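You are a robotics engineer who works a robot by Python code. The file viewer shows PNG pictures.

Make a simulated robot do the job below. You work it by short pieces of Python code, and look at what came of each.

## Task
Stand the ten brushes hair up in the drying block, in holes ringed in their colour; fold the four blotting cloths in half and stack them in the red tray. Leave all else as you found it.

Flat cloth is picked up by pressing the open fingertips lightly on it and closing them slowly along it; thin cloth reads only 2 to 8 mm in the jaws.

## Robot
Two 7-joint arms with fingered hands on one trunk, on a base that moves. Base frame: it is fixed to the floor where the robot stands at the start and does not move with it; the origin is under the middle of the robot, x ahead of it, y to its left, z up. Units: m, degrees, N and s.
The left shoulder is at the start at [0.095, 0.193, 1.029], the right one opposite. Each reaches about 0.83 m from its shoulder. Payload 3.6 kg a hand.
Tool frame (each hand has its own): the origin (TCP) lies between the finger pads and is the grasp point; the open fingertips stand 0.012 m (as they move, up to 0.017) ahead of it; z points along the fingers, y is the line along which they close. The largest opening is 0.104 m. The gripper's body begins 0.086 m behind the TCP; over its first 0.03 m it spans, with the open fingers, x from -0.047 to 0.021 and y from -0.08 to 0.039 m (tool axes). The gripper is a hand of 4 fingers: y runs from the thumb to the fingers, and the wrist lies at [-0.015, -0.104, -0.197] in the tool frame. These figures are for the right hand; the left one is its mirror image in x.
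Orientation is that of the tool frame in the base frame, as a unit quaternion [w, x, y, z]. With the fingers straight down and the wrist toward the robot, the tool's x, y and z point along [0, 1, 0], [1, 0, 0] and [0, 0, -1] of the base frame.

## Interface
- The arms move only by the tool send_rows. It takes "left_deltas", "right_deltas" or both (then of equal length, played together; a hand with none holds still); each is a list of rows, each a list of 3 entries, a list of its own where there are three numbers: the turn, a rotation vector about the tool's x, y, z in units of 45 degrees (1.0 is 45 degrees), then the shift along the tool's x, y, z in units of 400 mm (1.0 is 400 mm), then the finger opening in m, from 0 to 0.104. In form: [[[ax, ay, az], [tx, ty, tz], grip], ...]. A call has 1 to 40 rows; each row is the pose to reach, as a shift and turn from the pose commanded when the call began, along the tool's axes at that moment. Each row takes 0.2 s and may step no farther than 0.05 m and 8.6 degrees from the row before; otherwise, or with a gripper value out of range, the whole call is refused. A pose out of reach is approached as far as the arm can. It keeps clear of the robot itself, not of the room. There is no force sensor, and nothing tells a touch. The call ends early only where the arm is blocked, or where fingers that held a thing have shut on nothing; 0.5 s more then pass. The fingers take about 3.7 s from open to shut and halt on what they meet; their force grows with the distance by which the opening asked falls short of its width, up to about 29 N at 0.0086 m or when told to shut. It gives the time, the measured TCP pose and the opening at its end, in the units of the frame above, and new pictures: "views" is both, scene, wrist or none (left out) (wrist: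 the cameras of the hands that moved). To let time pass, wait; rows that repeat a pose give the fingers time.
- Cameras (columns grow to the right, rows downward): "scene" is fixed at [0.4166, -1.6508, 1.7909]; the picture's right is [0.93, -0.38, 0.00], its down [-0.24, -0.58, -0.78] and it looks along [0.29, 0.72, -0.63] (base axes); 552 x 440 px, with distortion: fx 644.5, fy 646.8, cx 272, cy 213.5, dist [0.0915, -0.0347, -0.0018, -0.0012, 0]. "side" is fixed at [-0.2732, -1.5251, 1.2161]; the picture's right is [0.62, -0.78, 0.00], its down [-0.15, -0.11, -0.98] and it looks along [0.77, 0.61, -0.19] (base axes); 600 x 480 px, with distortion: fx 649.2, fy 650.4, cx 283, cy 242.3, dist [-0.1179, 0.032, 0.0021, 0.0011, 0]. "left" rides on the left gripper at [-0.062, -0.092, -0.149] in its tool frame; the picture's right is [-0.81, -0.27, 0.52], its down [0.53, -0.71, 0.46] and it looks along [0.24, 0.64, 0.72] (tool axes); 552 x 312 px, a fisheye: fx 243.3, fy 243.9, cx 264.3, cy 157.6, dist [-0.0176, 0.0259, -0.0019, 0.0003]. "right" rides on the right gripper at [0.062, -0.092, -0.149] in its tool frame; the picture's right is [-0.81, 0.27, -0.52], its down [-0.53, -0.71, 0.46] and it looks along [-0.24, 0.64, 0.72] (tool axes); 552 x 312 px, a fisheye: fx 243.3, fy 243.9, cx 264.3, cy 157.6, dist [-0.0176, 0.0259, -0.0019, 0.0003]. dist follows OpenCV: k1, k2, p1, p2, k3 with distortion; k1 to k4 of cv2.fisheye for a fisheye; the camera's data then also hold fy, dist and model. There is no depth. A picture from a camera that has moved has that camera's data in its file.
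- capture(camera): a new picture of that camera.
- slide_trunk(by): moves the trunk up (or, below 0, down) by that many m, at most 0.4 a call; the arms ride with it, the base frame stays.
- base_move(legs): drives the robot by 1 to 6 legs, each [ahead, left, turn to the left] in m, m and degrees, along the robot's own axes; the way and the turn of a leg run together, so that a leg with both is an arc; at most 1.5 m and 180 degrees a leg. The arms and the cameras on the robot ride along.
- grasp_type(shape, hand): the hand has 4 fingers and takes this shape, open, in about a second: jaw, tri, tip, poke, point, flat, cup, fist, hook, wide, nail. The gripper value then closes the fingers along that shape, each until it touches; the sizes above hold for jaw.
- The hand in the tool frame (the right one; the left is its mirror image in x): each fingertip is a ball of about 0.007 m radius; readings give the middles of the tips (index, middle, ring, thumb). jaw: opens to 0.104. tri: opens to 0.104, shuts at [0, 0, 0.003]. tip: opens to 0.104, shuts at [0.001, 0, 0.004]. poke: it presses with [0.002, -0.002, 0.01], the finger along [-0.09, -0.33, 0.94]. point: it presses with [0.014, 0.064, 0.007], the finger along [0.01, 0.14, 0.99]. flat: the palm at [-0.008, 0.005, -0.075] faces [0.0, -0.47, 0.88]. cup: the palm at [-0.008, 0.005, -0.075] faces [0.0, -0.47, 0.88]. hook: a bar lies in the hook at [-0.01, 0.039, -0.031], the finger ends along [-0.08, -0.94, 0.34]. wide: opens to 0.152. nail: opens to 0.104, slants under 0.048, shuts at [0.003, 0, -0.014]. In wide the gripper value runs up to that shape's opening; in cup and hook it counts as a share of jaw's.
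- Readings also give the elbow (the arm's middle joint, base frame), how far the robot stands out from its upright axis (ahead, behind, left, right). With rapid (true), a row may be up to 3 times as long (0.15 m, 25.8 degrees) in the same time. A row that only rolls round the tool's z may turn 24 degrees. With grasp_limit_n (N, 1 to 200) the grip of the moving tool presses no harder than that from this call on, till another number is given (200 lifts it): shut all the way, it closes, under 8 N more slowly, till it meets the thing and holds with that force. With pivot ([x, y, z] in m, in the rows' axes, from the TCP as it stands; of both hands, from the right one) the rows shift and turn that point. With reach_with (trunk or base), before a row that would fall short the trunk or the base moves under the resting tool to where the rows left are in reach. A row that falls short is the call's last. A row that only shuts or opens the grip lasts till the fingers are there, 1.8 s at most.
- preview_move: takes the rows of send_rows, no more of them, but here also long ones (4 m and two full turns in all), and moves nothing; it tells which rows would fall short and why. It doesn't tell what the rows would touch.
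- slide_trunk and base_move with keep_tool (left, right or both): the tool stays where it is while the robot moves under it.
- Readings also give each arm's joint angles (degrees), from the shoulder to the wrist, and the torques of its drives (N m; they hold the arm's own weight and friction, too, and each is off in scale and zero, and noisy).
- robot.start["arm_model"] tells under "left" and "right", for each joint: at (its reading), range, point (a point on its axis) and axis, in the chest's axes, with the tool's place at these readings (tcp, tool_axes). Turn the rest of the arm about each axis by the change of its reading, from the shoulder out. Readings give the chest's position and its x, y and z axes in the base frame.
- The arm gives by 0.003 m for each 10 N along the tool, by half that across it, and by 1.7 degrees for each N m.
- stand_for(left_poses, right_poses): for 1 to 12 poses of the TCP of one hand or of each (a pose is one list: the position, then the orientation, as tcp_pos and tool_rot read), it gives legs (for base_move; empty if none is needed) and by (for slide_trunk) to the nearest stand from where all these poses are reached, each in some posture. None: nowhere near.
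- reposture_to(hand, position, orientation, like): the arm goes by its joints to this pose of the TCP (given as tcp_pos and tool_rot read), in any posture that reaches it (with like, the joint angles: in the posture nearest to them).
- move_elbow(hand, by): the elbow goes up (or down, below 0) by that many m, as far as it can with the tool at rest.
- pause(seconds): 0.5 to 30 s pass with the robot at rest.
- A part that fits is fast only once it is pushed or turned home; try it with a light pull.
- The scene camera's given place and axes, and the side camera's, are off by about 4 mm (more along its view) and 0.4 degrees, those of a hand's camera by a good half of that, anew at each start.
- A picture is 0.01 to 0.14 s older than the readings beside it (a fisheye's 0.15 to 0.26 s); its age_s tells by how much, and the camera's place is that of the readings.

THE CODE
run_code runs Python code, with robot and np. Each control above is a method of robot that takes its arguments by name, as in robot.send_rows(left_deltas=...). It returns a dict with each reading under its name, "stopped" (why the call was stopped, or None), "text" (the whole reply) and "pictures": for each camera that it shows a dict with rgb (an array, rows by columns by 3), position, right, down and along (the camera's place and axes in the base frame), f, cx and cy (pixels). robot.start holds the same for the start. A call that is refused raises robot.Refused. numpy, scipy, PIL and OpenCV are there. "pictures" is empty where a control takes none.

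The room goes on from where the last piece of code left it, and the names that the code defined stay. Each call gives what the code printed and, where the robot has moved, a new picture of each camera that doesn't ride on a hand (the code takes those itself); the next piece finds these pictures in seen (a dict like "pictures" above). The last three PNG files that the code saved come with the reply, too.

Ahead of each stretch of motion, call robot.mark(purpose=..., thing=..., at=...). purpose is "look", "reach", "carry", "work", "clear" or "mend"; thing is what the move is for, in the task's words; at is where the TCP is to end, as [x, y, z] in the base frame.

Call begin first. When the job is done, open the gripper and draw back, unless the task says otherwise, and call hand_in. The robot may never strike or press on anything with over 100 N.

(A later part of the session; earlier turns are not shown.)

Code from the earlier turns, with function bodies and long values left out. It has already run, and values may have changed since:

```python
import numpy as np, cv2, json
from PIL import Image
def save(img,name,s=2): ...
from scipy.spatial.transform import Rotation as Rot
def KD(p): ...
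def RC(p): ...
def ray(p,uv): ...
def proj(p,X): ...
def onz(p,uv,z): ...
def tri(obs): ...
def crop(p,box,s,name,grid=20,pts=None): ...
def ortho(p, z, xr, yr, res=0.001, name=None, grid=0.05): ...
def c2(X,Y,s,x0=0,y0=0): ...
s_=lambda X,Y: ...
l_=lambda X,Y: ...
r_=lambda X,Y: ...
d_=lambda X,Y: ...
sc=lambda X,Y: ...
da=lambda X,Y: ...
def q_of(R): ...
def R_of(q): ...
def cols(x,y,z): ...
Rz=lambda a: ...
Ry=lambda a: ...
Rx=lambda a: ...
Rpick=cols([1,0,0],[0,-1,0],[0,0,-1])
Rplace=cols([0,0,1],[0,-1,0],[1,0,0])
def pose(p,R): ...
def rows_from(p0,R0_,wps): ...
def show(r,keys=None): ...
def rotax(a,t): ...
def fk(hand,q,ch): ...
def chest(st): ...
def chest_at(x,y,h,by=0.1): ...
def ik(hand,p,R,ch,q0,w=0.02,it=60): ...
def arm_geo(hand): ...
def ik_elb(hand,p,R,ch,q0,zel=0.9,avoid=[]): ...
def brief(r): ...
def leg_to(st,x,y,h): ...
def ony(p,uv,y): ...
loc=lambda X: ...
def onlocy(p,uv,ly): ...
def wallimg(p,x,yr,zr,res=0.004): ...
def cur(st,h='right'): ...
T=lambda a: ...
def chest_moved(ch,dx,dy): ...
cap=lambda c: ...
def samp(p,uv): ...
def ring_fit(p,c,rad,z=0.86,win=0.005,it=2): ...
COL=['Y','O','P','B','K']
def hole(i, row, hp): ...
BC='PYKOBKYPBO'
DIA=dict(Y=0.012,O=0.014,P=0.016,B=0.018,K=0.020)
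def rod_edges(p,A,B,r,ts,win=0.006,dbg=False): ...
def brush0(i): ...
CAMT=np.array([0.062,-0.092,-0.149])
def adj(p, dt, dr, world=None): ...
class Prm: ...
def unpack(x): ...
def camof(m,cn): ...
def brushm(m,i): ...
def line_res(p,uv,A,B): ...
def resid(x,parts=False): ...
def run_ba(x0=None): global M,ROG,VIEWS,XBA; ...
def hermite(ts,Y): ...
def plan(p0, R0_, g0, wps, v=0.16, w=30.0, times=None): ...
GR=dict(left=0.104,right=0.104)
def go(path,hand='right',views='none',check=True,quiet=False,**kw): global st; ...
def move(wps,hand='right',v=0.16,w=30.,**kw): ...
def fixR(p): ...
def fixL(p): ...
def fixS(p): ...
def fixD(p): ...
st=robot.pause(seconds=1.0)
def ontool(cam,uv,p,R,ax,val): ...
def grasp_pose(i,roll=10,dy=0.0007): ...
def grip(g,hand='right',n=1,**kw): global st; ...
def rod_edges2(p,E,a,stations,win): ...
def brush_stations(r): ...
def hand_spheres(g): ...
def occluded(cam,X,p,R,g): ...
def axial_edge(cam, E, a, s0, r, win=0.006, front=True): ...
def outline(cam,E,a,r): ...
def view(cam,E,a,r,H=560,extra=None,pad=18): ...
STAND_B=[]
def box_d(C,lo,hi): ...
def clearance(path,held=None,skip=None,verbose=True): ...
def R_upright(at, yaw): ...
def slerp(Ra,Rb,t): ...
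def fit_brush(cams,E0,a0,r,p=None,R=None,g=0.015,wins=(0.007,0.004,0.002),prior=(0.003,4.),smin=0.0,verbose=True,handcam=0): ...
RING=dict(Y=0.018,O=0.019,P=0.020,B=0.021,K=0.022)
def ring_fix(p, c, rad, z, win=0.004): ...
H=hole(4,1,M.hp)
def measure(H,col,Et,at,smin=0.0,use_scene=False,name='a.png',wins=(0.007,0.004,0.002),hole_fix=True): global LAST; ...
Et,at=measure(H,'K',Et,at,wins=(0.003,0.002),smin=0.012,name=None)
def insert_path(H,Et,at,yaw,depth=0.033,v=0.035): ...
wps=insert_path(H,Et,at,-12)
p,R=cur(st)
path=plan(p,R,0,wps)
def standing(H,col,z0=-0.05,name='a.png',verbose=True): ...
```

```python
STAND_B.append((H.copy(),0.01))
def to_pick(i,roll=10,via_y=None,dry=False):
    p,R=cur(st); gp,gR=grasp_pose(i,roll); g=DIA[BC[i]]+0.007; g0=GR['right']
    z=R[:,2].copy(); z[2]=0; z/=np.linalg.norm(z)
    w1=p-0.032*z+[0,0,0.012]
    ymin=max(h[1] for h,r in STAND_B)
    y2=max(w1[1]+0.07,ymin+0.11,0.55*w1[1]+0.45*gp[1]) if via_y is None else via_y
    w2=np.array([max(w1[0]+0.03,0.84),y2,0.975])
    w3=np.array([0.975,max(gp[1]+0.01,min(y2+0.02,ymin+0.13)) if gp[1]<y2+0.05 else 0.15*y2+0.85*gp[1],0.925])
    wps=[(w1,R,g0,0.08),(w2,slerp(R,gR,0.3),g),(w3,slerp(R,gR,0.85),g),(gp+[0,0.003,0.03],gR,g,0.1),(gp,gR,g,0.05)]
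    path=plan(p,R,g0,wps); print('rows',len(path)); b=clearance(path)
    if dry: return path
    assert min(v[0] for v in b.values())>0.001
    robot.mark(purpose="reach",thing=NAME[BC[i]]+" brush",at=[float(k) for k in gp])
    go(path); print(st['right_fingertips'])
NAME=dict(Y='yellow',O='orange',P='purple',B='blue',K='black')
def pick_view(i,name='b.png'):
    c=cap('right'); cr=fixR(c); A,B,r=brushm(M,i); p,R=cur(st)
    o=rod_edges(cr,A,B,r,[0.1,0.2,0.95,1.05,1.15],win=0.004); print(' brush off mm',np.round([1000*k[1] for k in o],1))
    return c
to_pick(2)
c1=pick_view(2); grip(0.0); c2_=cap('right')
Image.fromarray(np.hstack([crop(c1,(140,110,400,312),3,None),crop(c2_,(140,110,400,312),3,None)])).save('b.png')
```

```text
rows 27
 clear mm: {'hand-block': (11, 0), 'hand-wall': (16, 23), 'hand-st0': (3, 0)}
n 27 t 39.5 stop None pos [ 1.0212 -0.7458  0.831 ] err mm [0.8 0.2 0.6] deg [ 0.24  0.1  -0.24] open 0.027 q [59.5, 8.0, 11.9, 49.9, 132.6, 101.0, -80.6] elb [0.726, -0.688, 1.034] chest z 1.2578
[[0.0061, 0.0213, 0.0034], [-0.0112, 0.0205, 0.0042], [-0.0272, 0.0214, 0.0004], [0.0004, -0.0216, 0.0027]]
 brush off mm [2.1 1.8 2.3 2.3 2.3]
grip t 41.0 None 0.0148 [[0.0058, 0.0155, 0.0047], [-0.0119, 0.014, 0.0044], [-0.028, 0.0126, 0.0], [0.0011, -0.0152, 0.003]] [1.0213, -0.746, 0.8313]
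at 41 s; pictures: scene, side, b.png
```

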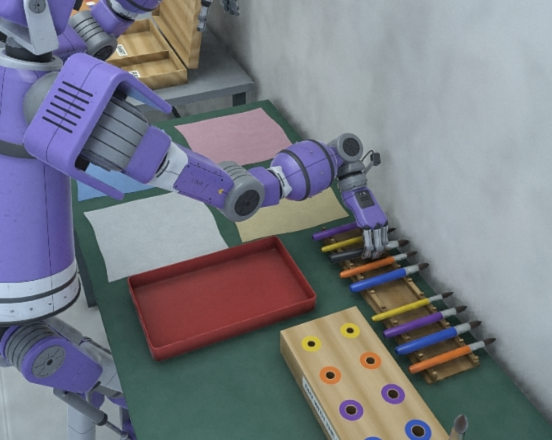

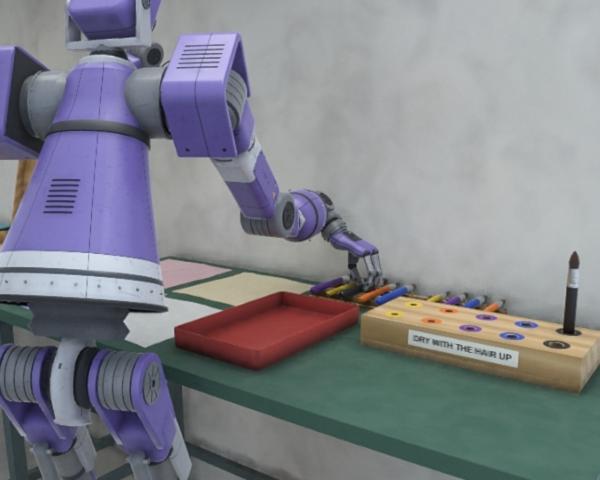

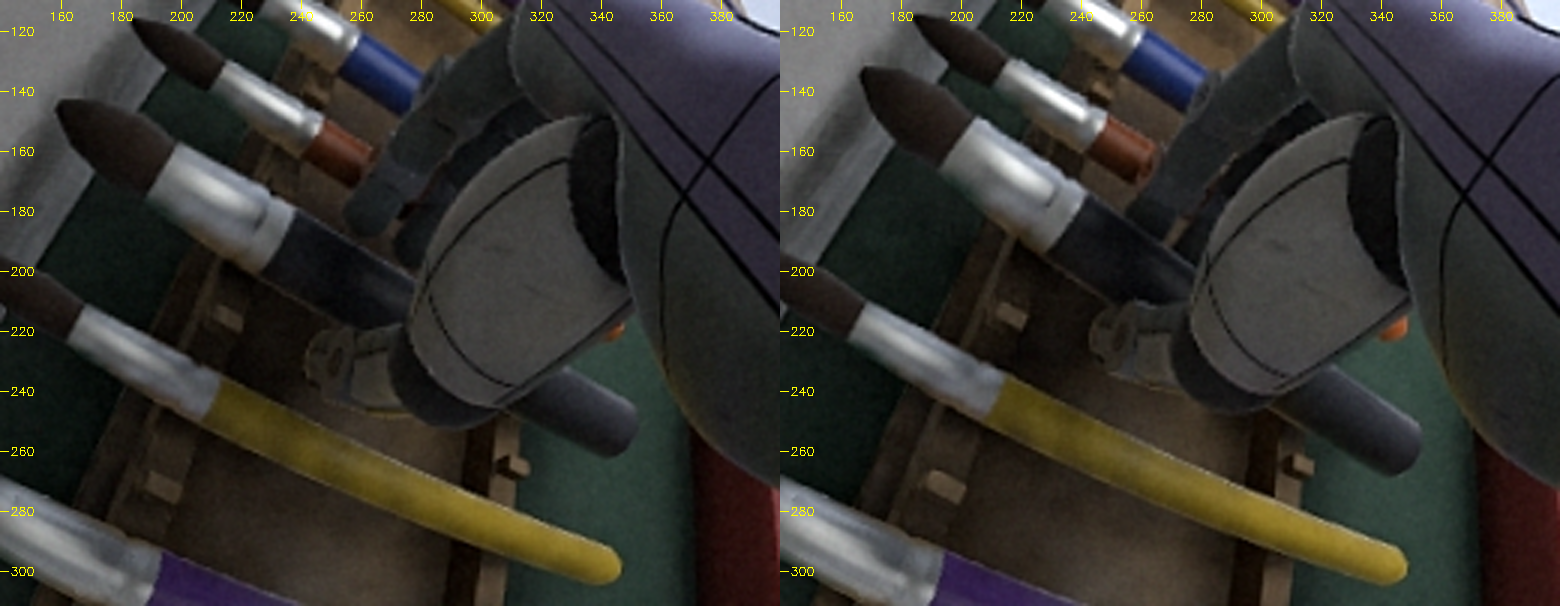

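```python
AT0=np.array([0.9947,0.10,0.003]); ET0=np.array([-0.1001,-0.0102,0.001])
def to_hover(i,H,yaw,Et,at,hov=0.008,dry=False,w2=None,w3=None):
    p,R=cur(st); r=DIA[BC[i]]/2; Rh=R_upright(at,yaw); ph=H+[0,0,hov]-Rh@Et
    if w2 is None: w2=np.array([0.972,0.85*p[1]+0.15*ph[1],0.922])
    if w3 is None: w3=np.array([0.72*ph[0]+0.28*0.97,0.3*p[1]+0.7*ph[1],0.985])
    wps=[(p+[-0.004,0,0.028],R,0,0.06),(w2,slerp(R,Rh,0.25),0),(w3,slerp(R,Rh,0.75),0),(ph+[0,0.004,0.016],Rh,0),(ph,Rh,0,0.06)]
    path=plan(p,R,0,wps); print('rows',len(path)); b=clearance(path,(Et,at,r))
    if dry: return path
    assert min(v[0] for v in b.values())>0.004
    robot.mark(purpose="carry",thing=NAME[BC[i]]+" brush",at=[float(k) for k in ph-[0,0,hov+0.033]])
    go(path); print(st['right_fingertips'])
H=hole(4,0,M.hp); YAW=-25
to_hover(2,H,YAW,ET0,AT0)
Et,at=measure(H,'K',ET0,AT0,smin=0.01)
```

```text
rows 24
 clear mm: {'hand-wall': (14, 0), 'brush-block': (8, 23)}
n 24 t 46.2 stop None pos [ 0.7813 -1.2599  0.9706] err mm [ 1.4 -0.3  0.6] deg [-0.28  0.37 -0.03] open 0.0154 q [-19.7, 14.6, 60.2, 88.7, 110.5, 35.1, 17.0] elb [0.41, -0.931, 1.013] chest z 1.2581
[[0.0058, 0.0145, 0.0041], [-0.0119, 0.014, 0.0044], [-0.028, 0.0126, 0.0], [-0.0003, -0.0157, 0.0029]]
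 hole in hand cam [-3.2  4.5  0. ] 0.0215 0.08
 fit n/res px [(16, 0.02), (14, 0.07), (1, 0.07), (1, 0.34)]
 end-hole mm [ 2.  -9.3  7.4] axis at hole [ 2.  -9.8] lean deg [0.2 3.9] tool [-0.1021 -0.0033  0.0057] [ 0.9986  0.0451 -0.0268]
at 46 s; pictures: scene, side, a.png
```

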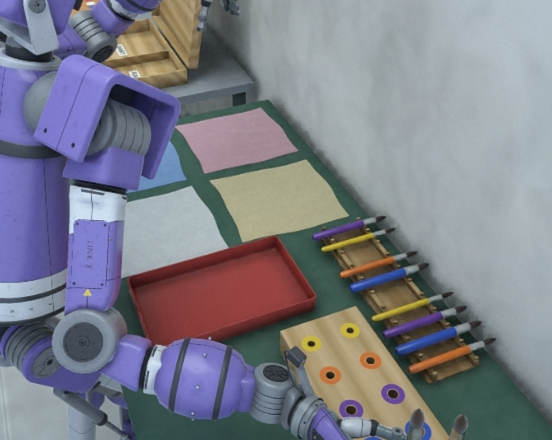

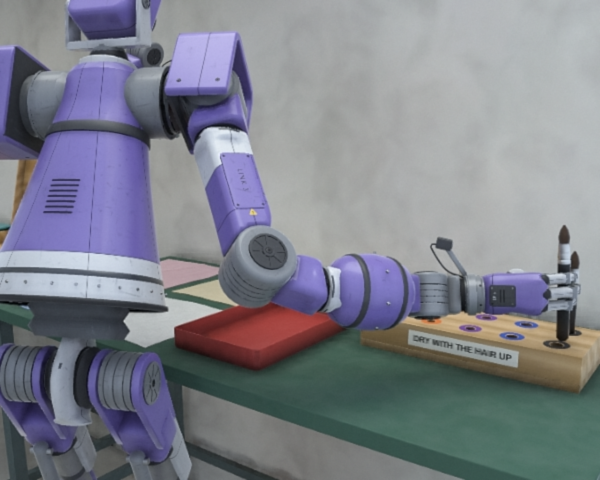

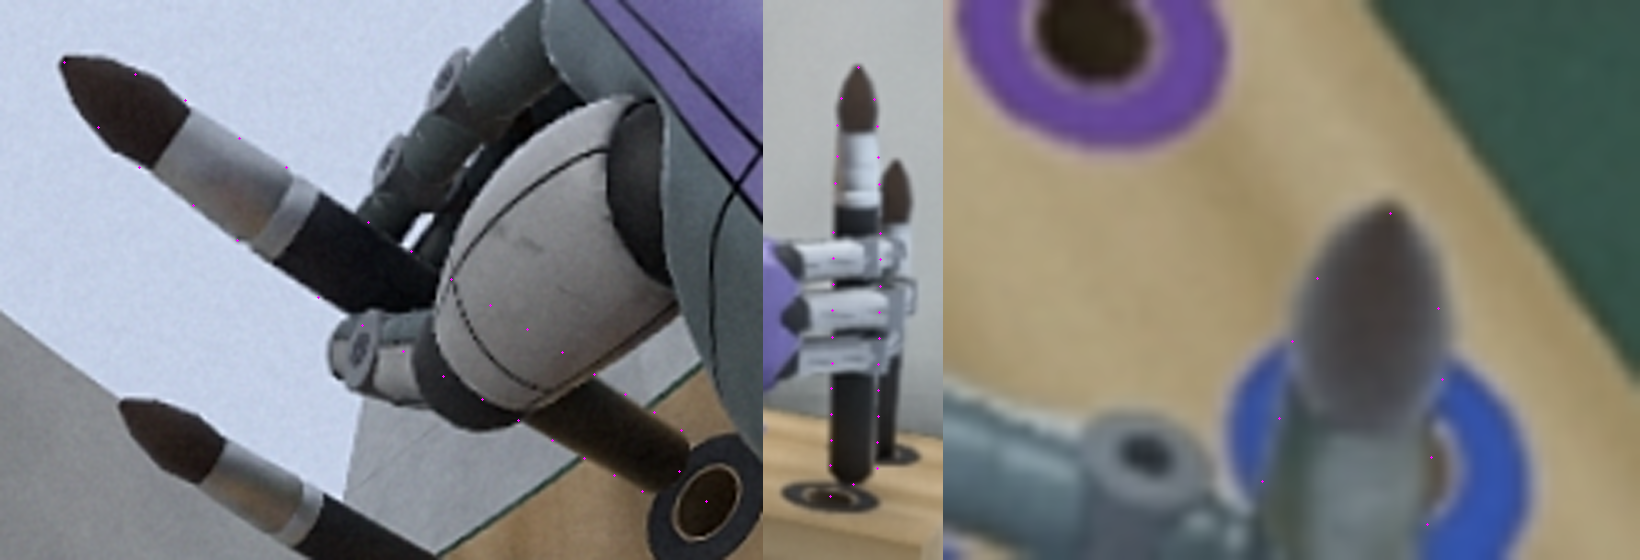

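```python
def centre(H,Et,at,yaw,h=0.004):
    Rh=R_upright(at,yaw); move([(H+[0,0,h]-Rh@Et,Rh,0,0.04)])
def off(H): 
    E,a=LAST['E'],LAST['a']; return np.linalg.norm((E+a*(H[2]-E[2])/a[2]-H)[:2])
def insert(H,col,Et,at,yaw,depth=0.033,first=None):
    p,R=cur(st); Rh=R_upright(at,yaw); top=H-Rh@Et
    h=max(min(p[2]-top[2]-0.002,0.003),0.001)
    wps=[(top+[0,0,h],Rh,0,0.022),(top-[0,0,depth],Rh,0,0.04)]
    path=plan(p,R,0,wps,w=12.); b=clearance(path); assert min(v[0] for v in b.values())>0.002
    go(path)
    E2,a2=measure(H,col,Et,at,wins=(0.004,0.002),smin=0.04)
    return (LAST['E']-H)[2]
def release(H,col):
    robot.mark(purpose="clear",thing=NAME[col]+" brush",at=[float(k) for k in cur(st)[0]])
    grip(DIA[col]+0.012); STAND_B.append((H.copy(),DIA[col]/2)); standing(H,col,name='b.png')
centre(H,Et,at,YAW)
Et,at=measure(H,'K',Et,at,smin=0.012,wins=(0.004,0.002))
if off(H)<0.002:
    d=insert(H,'K',Et,at,YAW)
    if d<-0.028: release(H,'K')
```

```text
n 3 t 47.2 stop None pos [ 0.7786 -1.2574  0.9677] err mm [-0.4  0.1  0.1] deg [ 0.15 -0.48 -0.04] open 0.0154 q [-20.7, 13.9, 60.4, 91.3, 118.5, 34.9, 12.5] elb [0.404, -0.93, 1.015] chest z 1.2581
 hole in hand cam [-2.   2.5  0. ] 0.0218 0.11
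 fit n/res px [(15, 0.05), (13, 0.1), (1, 0.04), (1, 0.1)]
 end-hole mm [-0.2  0.5  3.8] axis at hole [-0.2  0.5] lean deg [-0.1 -0. ] tool [-0.1024 -0.0031  0.0051] [ 0.9989  0.0405 -0.0222]
 clear mm: {}
n 7 t 48.9 stop None pos [ 0.7788 -1.2582  0.9307] err mm [-0.2 -0.3 -0.2] deg [-0.08 -0.19  0.07] open 0.0156 q [-17.0, 14.0, 58.8, 83.5, 106.7, 33.3, 22.9] elb [0.418, -0.922, 1.003] chest z 1.2581
 hole in hand cam [-3.4  4.5  0. ] 0.0215 0.14
 fit n/res px [(9, 0.02), (8, 0.19), (1, 0.09), (1, 0.28)]
 end-hole mm [  0.6   0.8 -32.5] axis at hole [0.5 0.4] lean deg [-0.3 -0.6] tool [-0.1017 -0.0044  0.005 ] [ 0.9985  0.052  -0.018 ]
grip t 50.2 None 0.0314 [[0.0064, 0.0232, 0.0036], [-0.0107, 0.0232, 0.0022], [-0.0271, 0.0243, 0.0012], [0.0002, -0.0242, 0.0031]] [0.7789, -1.2581, 0.9311]
at 50 s; pictures: scene, side
```

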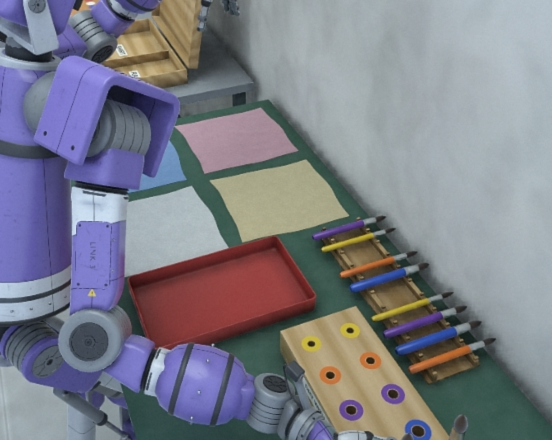

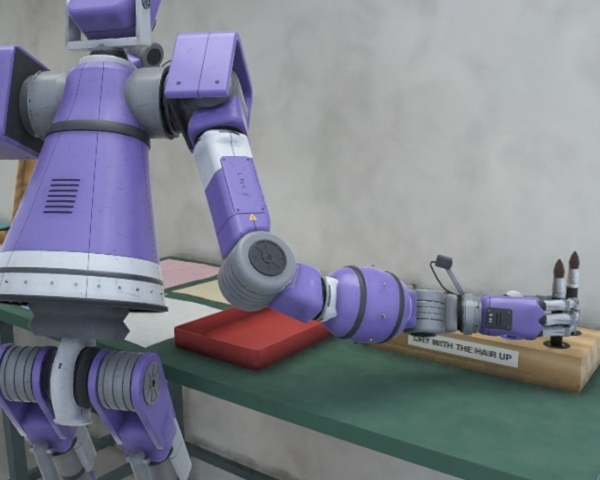

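```python
def grasp_pose(i,roll=10,dy=0.0015):
    A,B,r=brushm(M,i); a=(B-A)/np.linalg.norm(B-A)
    return A+0.099*a+np.array([0,dy,-0.001]),Rz(np.degrees(np.arctan2(a[1],a[0])))@Rx(-roll)@Rpick
AT0=np.array([0.997,0.072,-0.009]); ET0=np.array([-0.101,-0.007,0.003])
def fetch(i,tag,**kw):
    to_pick(i,**kw)
    c1=pick_view(i); grip(0.0); c2_=cap('right')
    Image.fromarray(np.hstack([crop(c1,(140,110,400,312),3,None),crop(c2_,(140,110,400,312),3,None)])).save('g%s.png'%tag)
    assert st['right_opening']>DIA[BC[i]]-0.009
fetch(8,'8')
H=hole(3,1,M.hp); YAW=-14
to_hover(8,H,YAW,ET0,AT0)
Et,at=measure(H,'B',ET0,AT0,smin=0.01,name='h8.png')
```

```text
rows 24
 clear mm: {'hand-wall': (11, 20), 'hand-st1': (4, 0)}
n 24 t 55.4 stop None pos [ 1.0234 -1.0088  0.8284] err mm [-1.2  0.8 -1. ] deg [0.01 0.1  0.08] open 0.0244 q [48.2, 28.7, 29.3, 51.6, 141.1, 82.7, -98.0] elb [0.722, -0.82, 1.03] chest z 1.2579
[[0.0056, 0.0205, 0.0043], [-0.0105, 0.02, 0.0044], [-0.0259, 0.0205, 0.0002], [0.0003, -0.0209, 0.003]]
 brush off mm [1.4 0.8 1.7 1.7 1.7]
grip t 57.1 None 0.0096 [[0.006, 0.0037, 0.0019], [-0.011, 0.005, 0.0025], [-0.027, 0.0098, -0.0001], [0.0004, -0.0051, -0.0003]] [1.0232, -1.0089, 0.8283]
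rows 21
 clear mm: {'hand-wall': (12, 0), 'hand-st1': (29, 20), 'brush-block': (5, 4)}
n 21 t 60.1 stop stopped in row 13 (right hand): the held thing left the tool; the commanded pose is now the measured one pos [ 0.912  -1.1013  0.9773] err mm [54.1 81.3  6.7] deg [ 2.23 35.46  0.78] open 0.0 q [10.5, 10.7, 61.0, 114.3, 160.4, 58.4, -88.5] elb [0.523, -0.843, 0.9499] chest z 1.2572
Traceback (most recent call last):
  File "code37", line 13, in <module>
    to_hover(8,H,YAW,ET0,AT0)
    ~~~~~~~~^^^^^^^^^^^^^^^^^
  File "code35", line 12, in to_hover
    go(path); print(st['right_fingertips'])
    ~~^^^^^^
  File "code22", line 36, in go
    if st['stopped']: raise RuntimeError(st['stopped'])
                      ^^^^^^^^^^^^^^^^^^^^^^^^^^^^^^^^^
RuntimeError: stopped in row 13 (right hand): the held thing left the tool; the commanded pose is now the measured one
at 60 s; pictures: scene, side, g8.png
```

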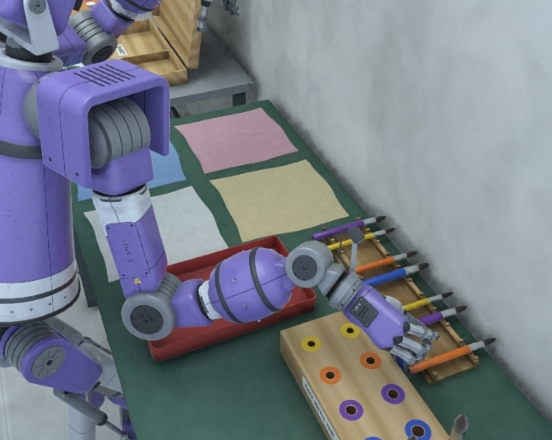

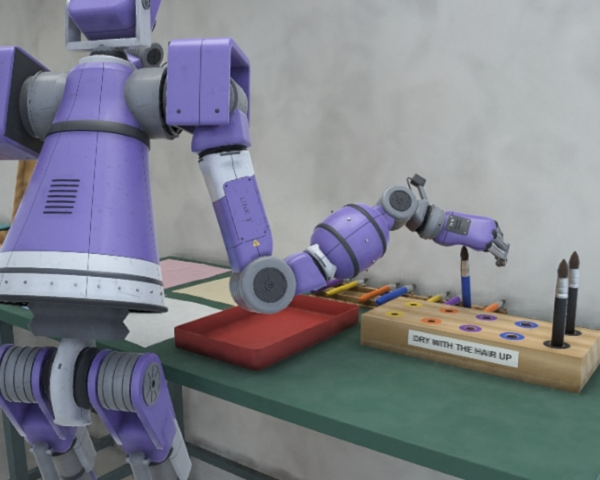

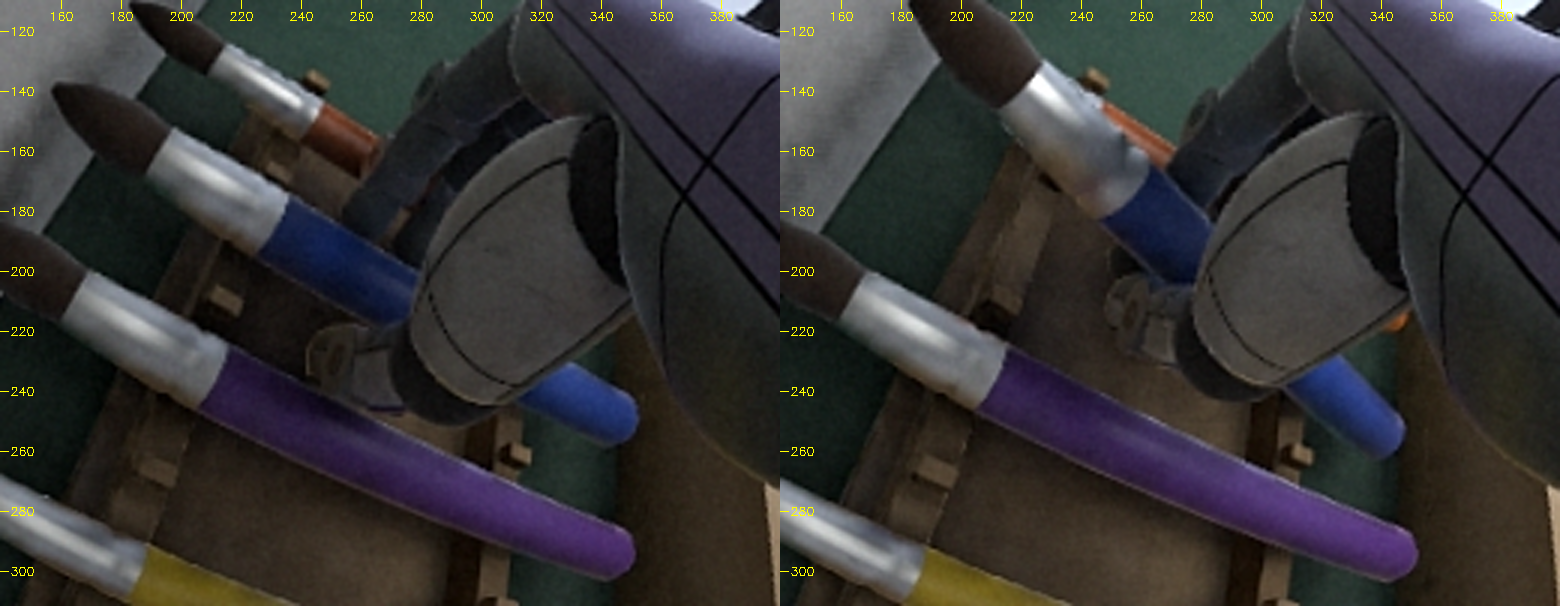

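```python
D=cap('side');S=cap('scene');Rr_=cap('right')
crop(D,(380,160,600,370),5,'m1.png'); crop(S,(310,240,510,440),5,'m2.png'); save(Rr_['rgb'],'m3.png',2.4)
```

```text
at 60 s; pictures: m1.png, m2.png, m3.png
```

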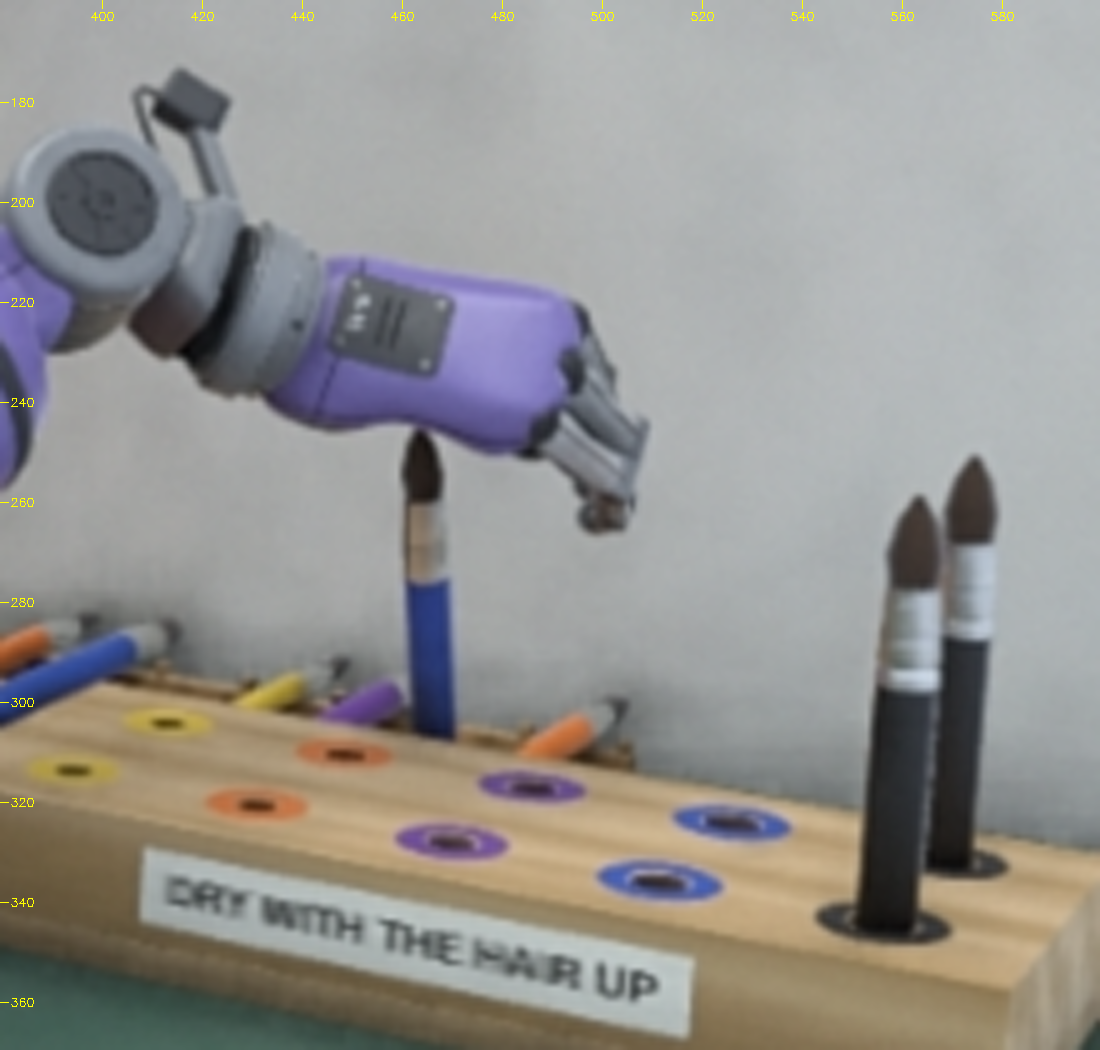

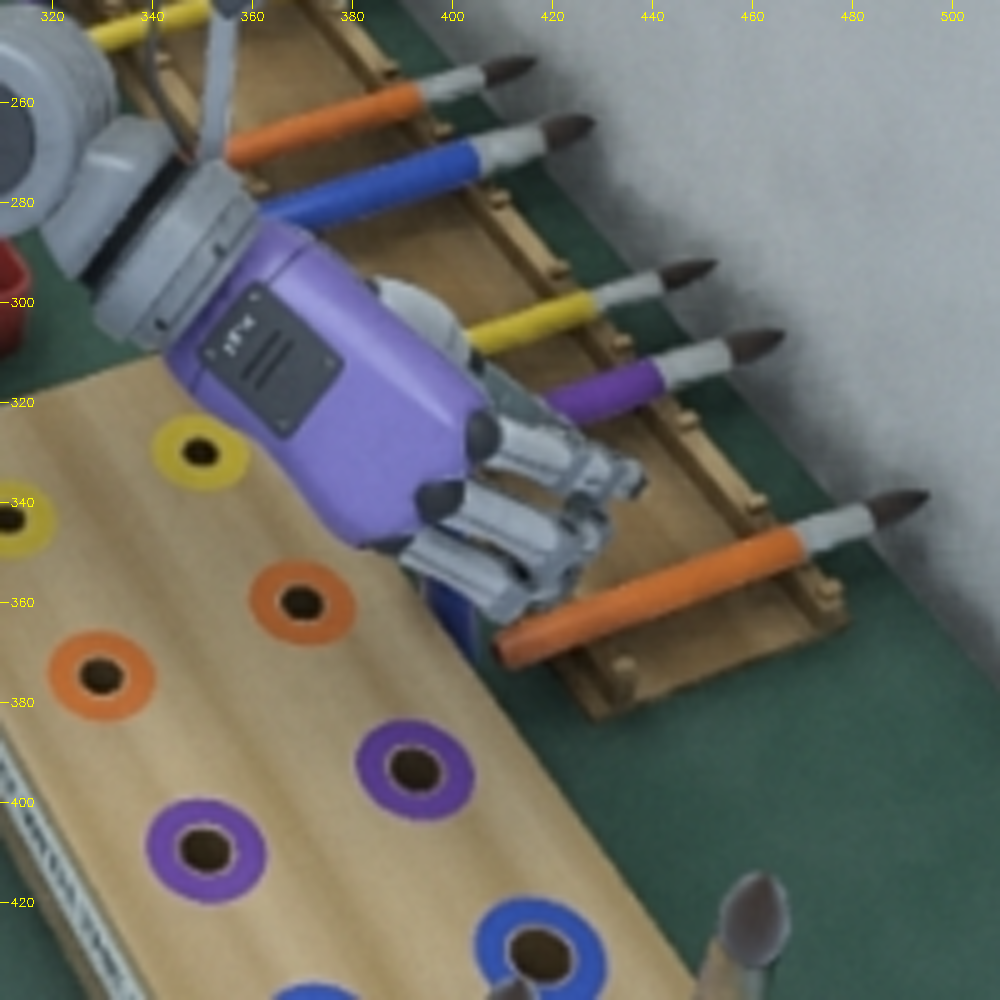

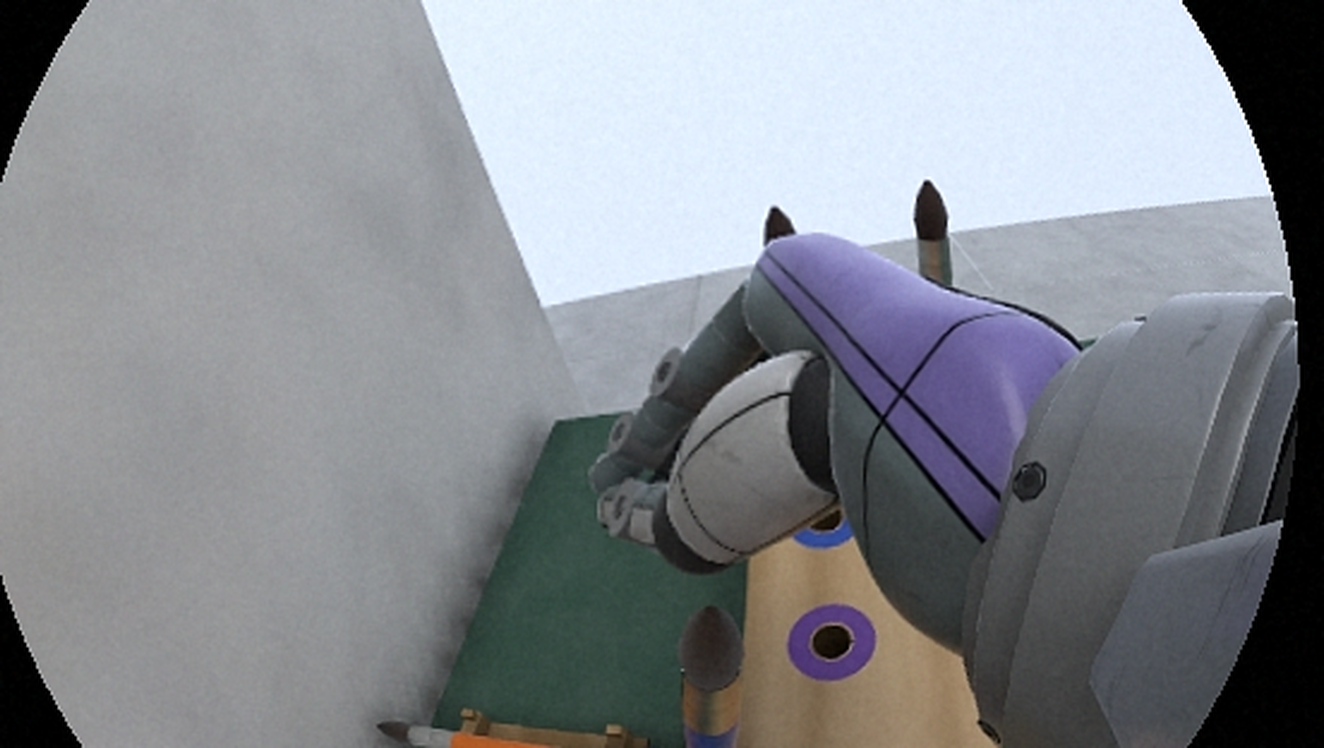

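```python
cd,cs,cr=fixD(D),fixS(S),fixR(Rr_); p,R=cur(st)
tip,e=tri([(cd,c2(420,427,5,380,160)),(cr,c2(711,604,2.4))]); print(tip,e)
low=ony(cd,c2(434,735,5,380,160),-1.02)[0]
# lower part: plane from the side picture with the plane from the scene picture
def plane(cam,uv1,uv2):
    n=np.cross(ray(cam,uv1)[0],ray(cam,uv2)[0]); return n/np.linalg.norm(n),cam['position']
n1,o1=plane(cd,c2(420,427,5,380,160),c2(434,735,5,380,160))
d=ray(cs,c2(450,612,5,310,240))[0]; X=cs['position']+d*((o1-cs['position'])@n1)/(d@n1); print(X)
a0=(tip-X)/np.linalg.norm(tip-X); E0=tip-0.19*a0; print(E0,a0)
E,a=fit_brush([cr,cd],E0,a0,0.009,None,None,smin=0.075,wins=(0.004,0.002),prior=(0.003,1.5)); print(E,a,np.degrees(a[:2]))
print('block back edge x at that y',hole(1,1,M.hp)[0]+0.04)
Image.fromarray(np.hstack([view(c,E,a,0.009) for c in (cr,cd,cs)])).save('m4.png')
print('tip in tool',R.T@(E+0.19*a-p),p)
for i in (6,7,9):
    A,B,r=brushm(M,i); print(i,np.round([1000*k[1] for k in rod_edges(cs,A,B,r,[0.7,0.8,0.9,1.1],win=0.004)],1))
for hh in [(0,1),(1,1),(2,1),(2,0)]: print(np.round((ring_fix(cs,hole(*hh,M.hp),RING[COL[hh[0]]],M.hp[5])[0]-hole(*hh,M.hp))*1000,1))
```

```text
[ 0.8785 -1.0498  0.9887] [array([ 0.6, -0.4]), array([1.1, 2.1])]
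[ 0.9095 -1.0491  0.8501]
[ 0.92   -1.0488  0.8033] [-0.2183 -0.0055  0.9759]
 fit n/res px [(13, 0.19), (20, 0.05), (1, 0.88), (1, 0.26)]
[ 0.9195 -1.0495  0.802 ] [-0.2152  0.0058  0.9765] [-12.3324   0.3327]
block back edge x at that y 0.8969789016401617
tip in tool [-0.0099 -0.0448 -0.0437] [ 0.912  -1.1013  0.9773]
6 [-0.  -0.1  0.   0.5]
7 [ 0.6 -0.5 -0.2  0.4]
9 [0.1 0.2 0.1 0.8]
[0.4 0.2 0. ]
[0.1 0.2 0. ]
[-0.1 -0.   0. ]
[-0.1 -0.1  0. ]
at 60 s; pictures: m4.png
```

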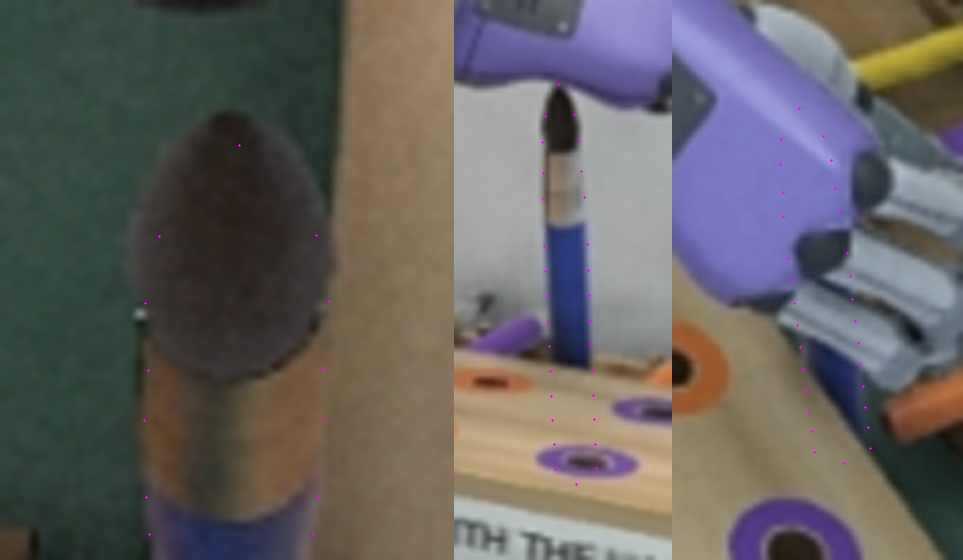

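```python
EL,AL=E.copy(),a.copy()
def clear_rod(path,E,a,r):
    ss=np.linspace(0,0.19,39); C0=E+ss[:,None]*a; rr=np.where(ss>0.175,r*(0.192-ss)/0.017,r); out=[]
    for p,R,g in path:
        Sp=hand_spheres(max(g,0.002)); C=p+Sp[:,:3]@R.T
        out.append((np.linalg.norm(C[:,None]-C0[None],axis=2)-Sp[:,3:4]-rr[None]).min())
    return np.round(np.array(out)*1000).astype(int)
def align(a,yaw):
    R0_=Rz(yaw)@Rplace; ax=np.cross([0,0,1.],a); return Rot.from_rotvec(ax/np.linalg.norm(ax)*np.arccos(a[2])).as_matrix()@R0_
Rg=align(AL,-66); pg=EL+0.124*AL-0.002*Rg[:,2]
p,R=cur(st); g=0.036
wps=[(p+[0,0,0.05],R,0.005,0.08),(np.array([0.885,-1.01,1.05]),slerp(R,Rg,0.55),0.025),(pg-0.065*Rg[:,2]+[0,0,0.03],Rg,g),(pg-0.03*Rg[:,2]+[0,0,0.002],Rg,g,0.08)]
path=plan(p,R,0,wps); print(len(path),pg); clearance(path+[(pg,Rg,g)]); print(clear_rod(path+[(pg,Rg,g)],EL,AL,0.009))
print(robot.preview_move(right_deltas=rows_from(p,R,path+[(pg,Rg,g)]))['text'])
q,e,pts,mg=ik_elb('right',pg,Rg,chest(st),st['right_joint angles'],zel=0.95); print(np.round(q),e,pts[3],pts[5])
```

```text
20 [ 0.892  -1.0469  0.9229]
 clear mm: {'hand-block': (1, 19)}
[13 25 39 48 49 48 37 28 26 30 35 32 29 31 39 45 45 36 25 20  8]
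every row is in reach
right fingertips at the last pose, as now bent (base frame): [[0.89, -1.052, 0.929], [0.895, -1.05, 0.912], [0.89, -1.051, 0.895], [0.899, -1.046, 0.924]]
[46.  0. 64. 68. 67. 75. 20.] 0.00012602554091607567 [ 0.6558 -0.7036  0.9775] [ 0.9102 -0.8244  0.9103]
at 60 s; pictures: scene, side
```

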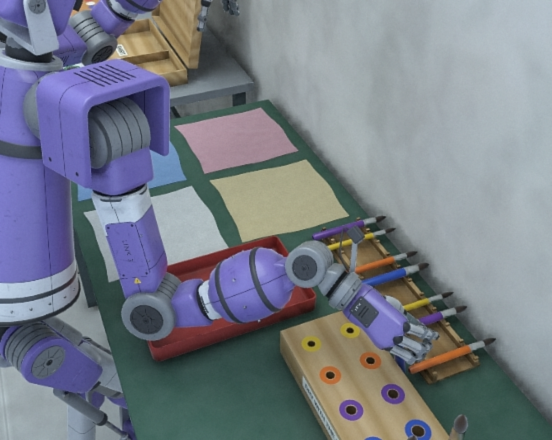

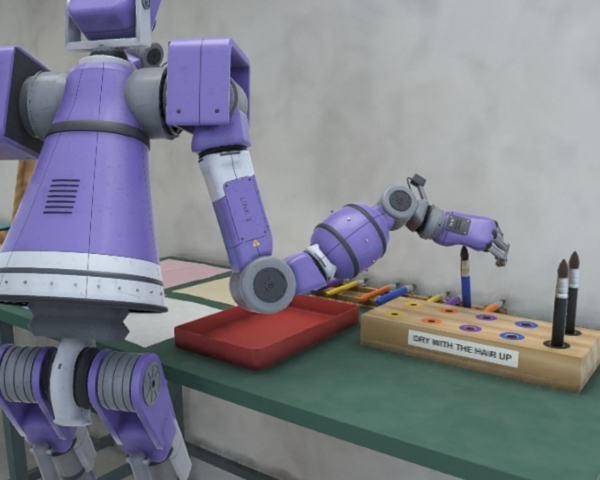

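```python
Rg=align(AL,-66)@Ry(-3); pg=EL+0.124*AL-0.002*Rg[:,2]
wps=[(p+[0,0,0.05],R,0.005,0.08),(np.array([0.885,-1.01,1.05]),slerp(R,Rg,0.55),0.025),(pg-0.065*Rg[:,2]+[0,0,0.03],Rg,g),(pg-0.03*Rg[:,2]+[0,0,0.002],Rg,g,0.08)]
path=plan(p,R,0,wps); clearance(path+[(pg,Rg,g)])
robot.mark(purpose="mend",thing="blue brush",at=[float(k) for k in pg])
go(path); print(st['right_fingertips'])
p,R=cur(st); cr,cd,cs=fixR(cap('right')),fixD(cap('side')),fixS(cap('scene'))
for nm,c in (('R',cr),('D',cd),('S',cs)):
    o=rod_edges(c,EL,EL+AL,0.009,[0.05,0.07,0.085,0.10,0.11,0.12,0.135],win=0.005); print(nm,[(round(k[4],3),round(k[1]*1000,1),round(k[2]*1000,1)) for k in o])
Image.fromarray(np.hstack([view(c,EL,AL,0.009,pad=30) for c in (cr,cd,cs)])).save('m5.png')
```

```text
clear mm: {'hand-block': (6, 20)}
n 20 t 64.5 stop None pos [ 0.8797 -1.0198  0.9233] err mm [-0.  -0.2 -0.5] deg [-0.23  0.11  0.22] open 0.0362 q [30.2, 7.5, 35.6, 76.1, 94.4, 95.6, 11.7] elb [0.609, -0.764, 0.953] chest z 1.2572
[[0.0068, 0.0246, 0.0038], [-0.0115, 0.0252, 0.0042], [-0.0272, 0.0258, 0.0007], [0.0005, -0.0258, 0.0034]]
R [(0.05, np.float64(-2.4), np.float64(18.8)), (0.07, np.float64(-0.2), np.float64(17.4)), (0.085, np.float64(-3.0), np.float64(18.4)), (0.1, np.float64(-3.4), np.float64(17.4)), (0.11, np.float64(0.9), np.float64(18.0)), (0.12, np.float64(0.9), np.float64(17.6)), (0.135, np.float64(0.8), np.float64(18.1))]
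D [(0.05, np.float64(5.3), np.float64(19.3)), (0.07, np.float64(-0.3), np.float64(16.4)), (0.085, np.float64(-0.1), np.float64(16.9)), (0.1, np.float64(0.1), np.float64(16.8)), (0.11, np.float64(0.1), np.float64(17.0)), (0.12, np.float64(0.0), np.float64(16.9)), (0.135, np.float64(0.3), np.float64(16.9))]
S [(0.05, np.float64(-1.4), np.float64(16.4)), (0.07, np.float64(-0.4), np.float64(18.6)), (0.085, np.float64(0.4), np.float64(18.3)), (0.1, np.float64(-0.1), np.float64(18.8)), (0.11, np.float64(-0.4), np.float64(18.8)), (0.12, np.float64(-1.0), np.float64(18.9)), (0.135, np.float64(-0.8), np.float64(18.5))]
at 65 s; pictures: scene, side, m5.png
```

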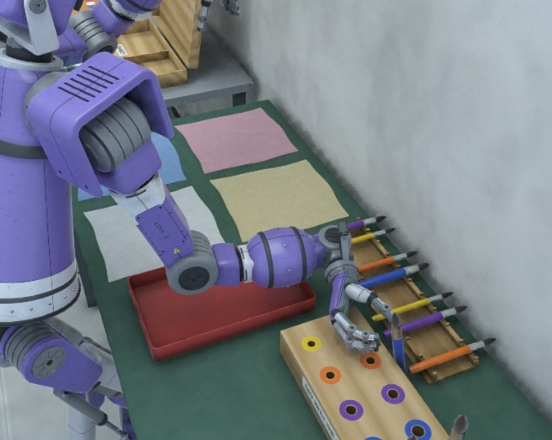

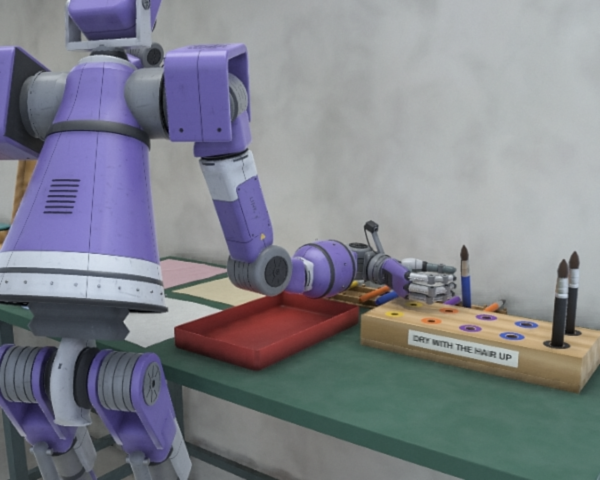

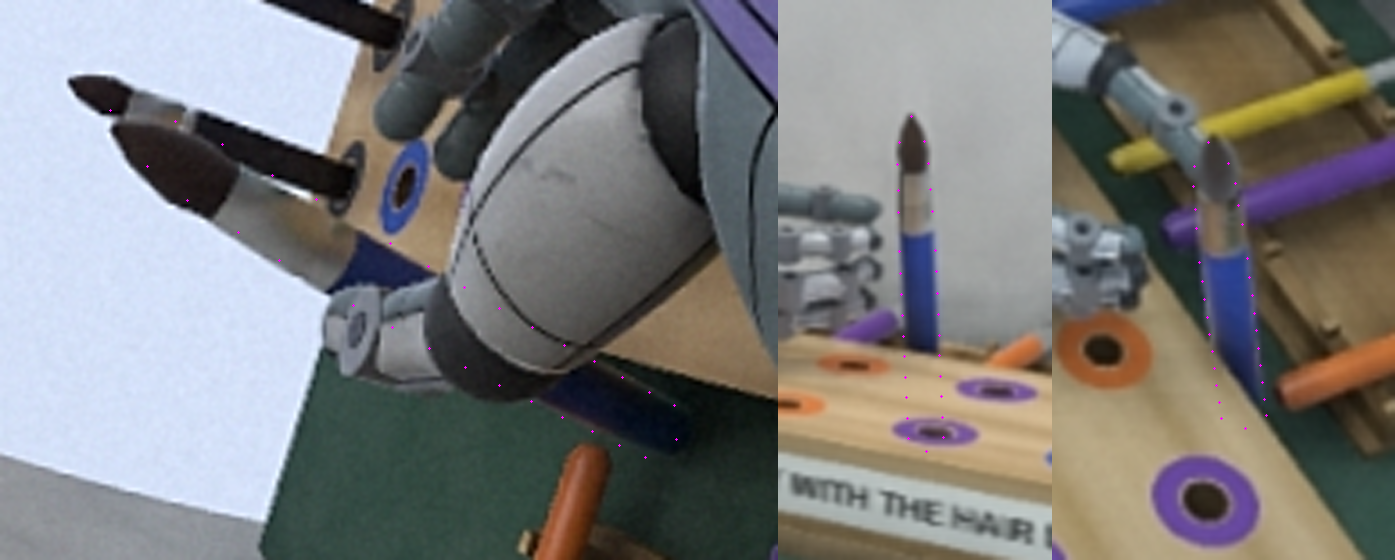

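```python
move([(pg+[0.0007,0,0],Rg,0.029,0.03)])
print(st['right_fingertips']); c1=cap('right')
grip(0.0,grasp_limit_n=7); c2_=cap('right')
def spacing(h='right'):
    t=np.array(st[h+'_fingertips']); return t[0,1]-t[3,1]
print(spacing())
Image.fromarray(np.hstack([crop(c1,(140,110,400,312),3,None),crop(c2_,(140,110,400,312),3,None)])).save('m6.png')
```

```text
n 7 t 66.2 stop None pos [ 0.8929 -1.0471  0.9235] err mm [ 0.3 -0.2  0.5] deg [ 0.23 -0.14 -0.32] open 0.0296 q [32.2, 11.2, 37.6, 71.3, 96.0, 93.2, 12.7] elb [0.627, -0.777, 0.96] chest z 1.2572
[[0.0061, 0.0214, 0.004], [-0.0118, 0.0219, 0.0036], [-0.0273, 0.0223, 0.0007], [-0.0002, -0.0228, 0.003]]
grip t 68.3 None 0.0 [[0.006, 0.0043, 0.0052], [-0.0109, 0.002, 0.0044], [-0.0276, 0.0061, 0.0012], [0.0001, -0.0074, 0.0042]] [0.8928, -1.0469, 0.9235]
0.0117
at 68 s; pictures: scene, side, m6.png
```

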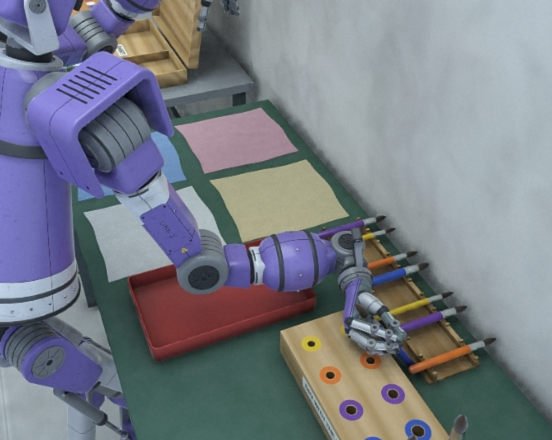

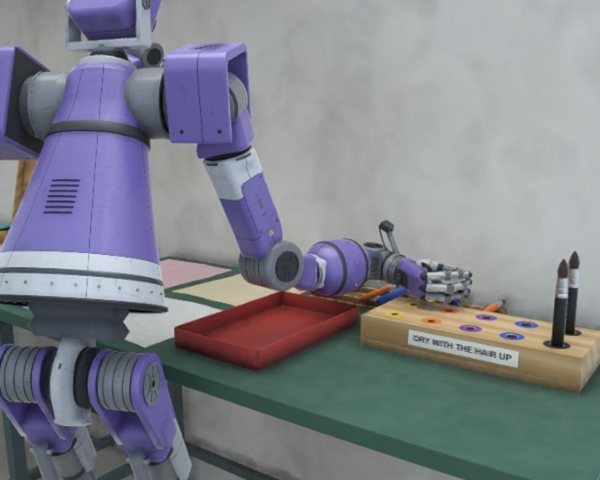

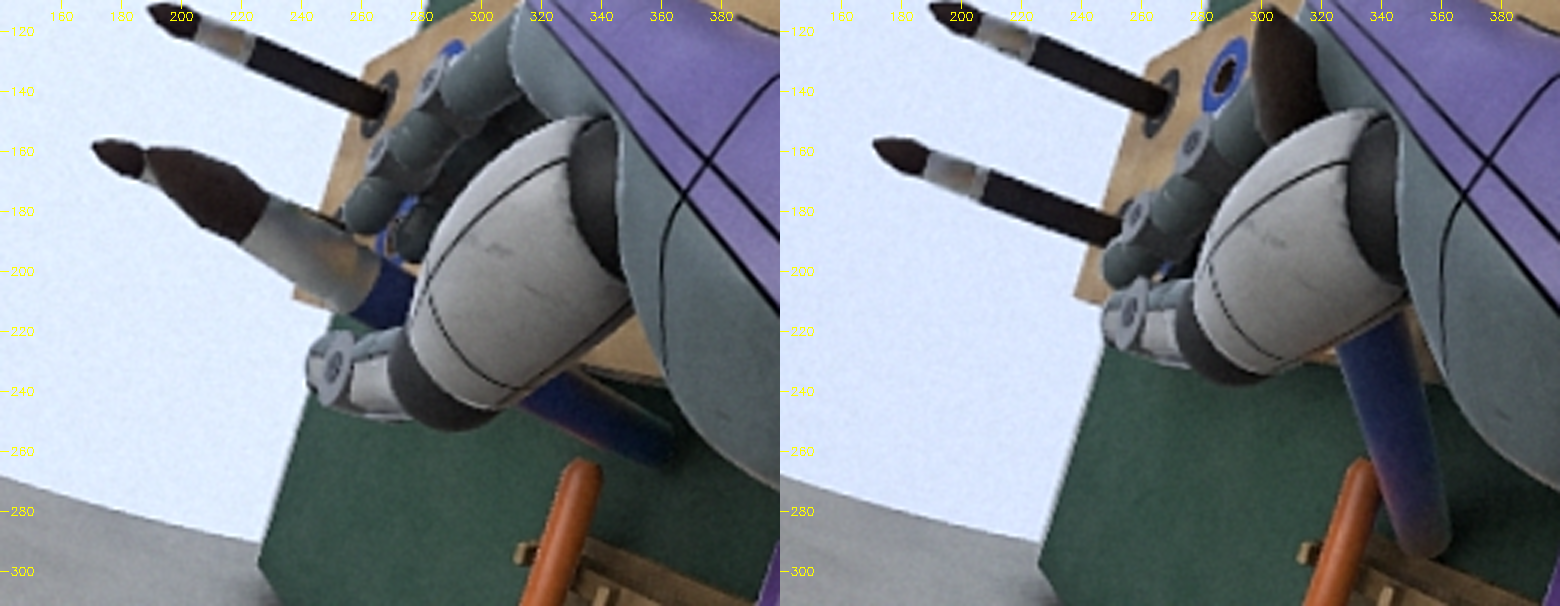

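```python
D=cap('side');S=cap('scene');Rr_=cap('right')
crop(D,(360,210,520,340),7,'n1.png'); crop(S,(320,260,460,400),7,'n2.png'); crop(Rr_,(220,70,420,312),4,'n3.png')
```

```text
at 69 s; pictures: n1.png, n2.png, n3.png
```

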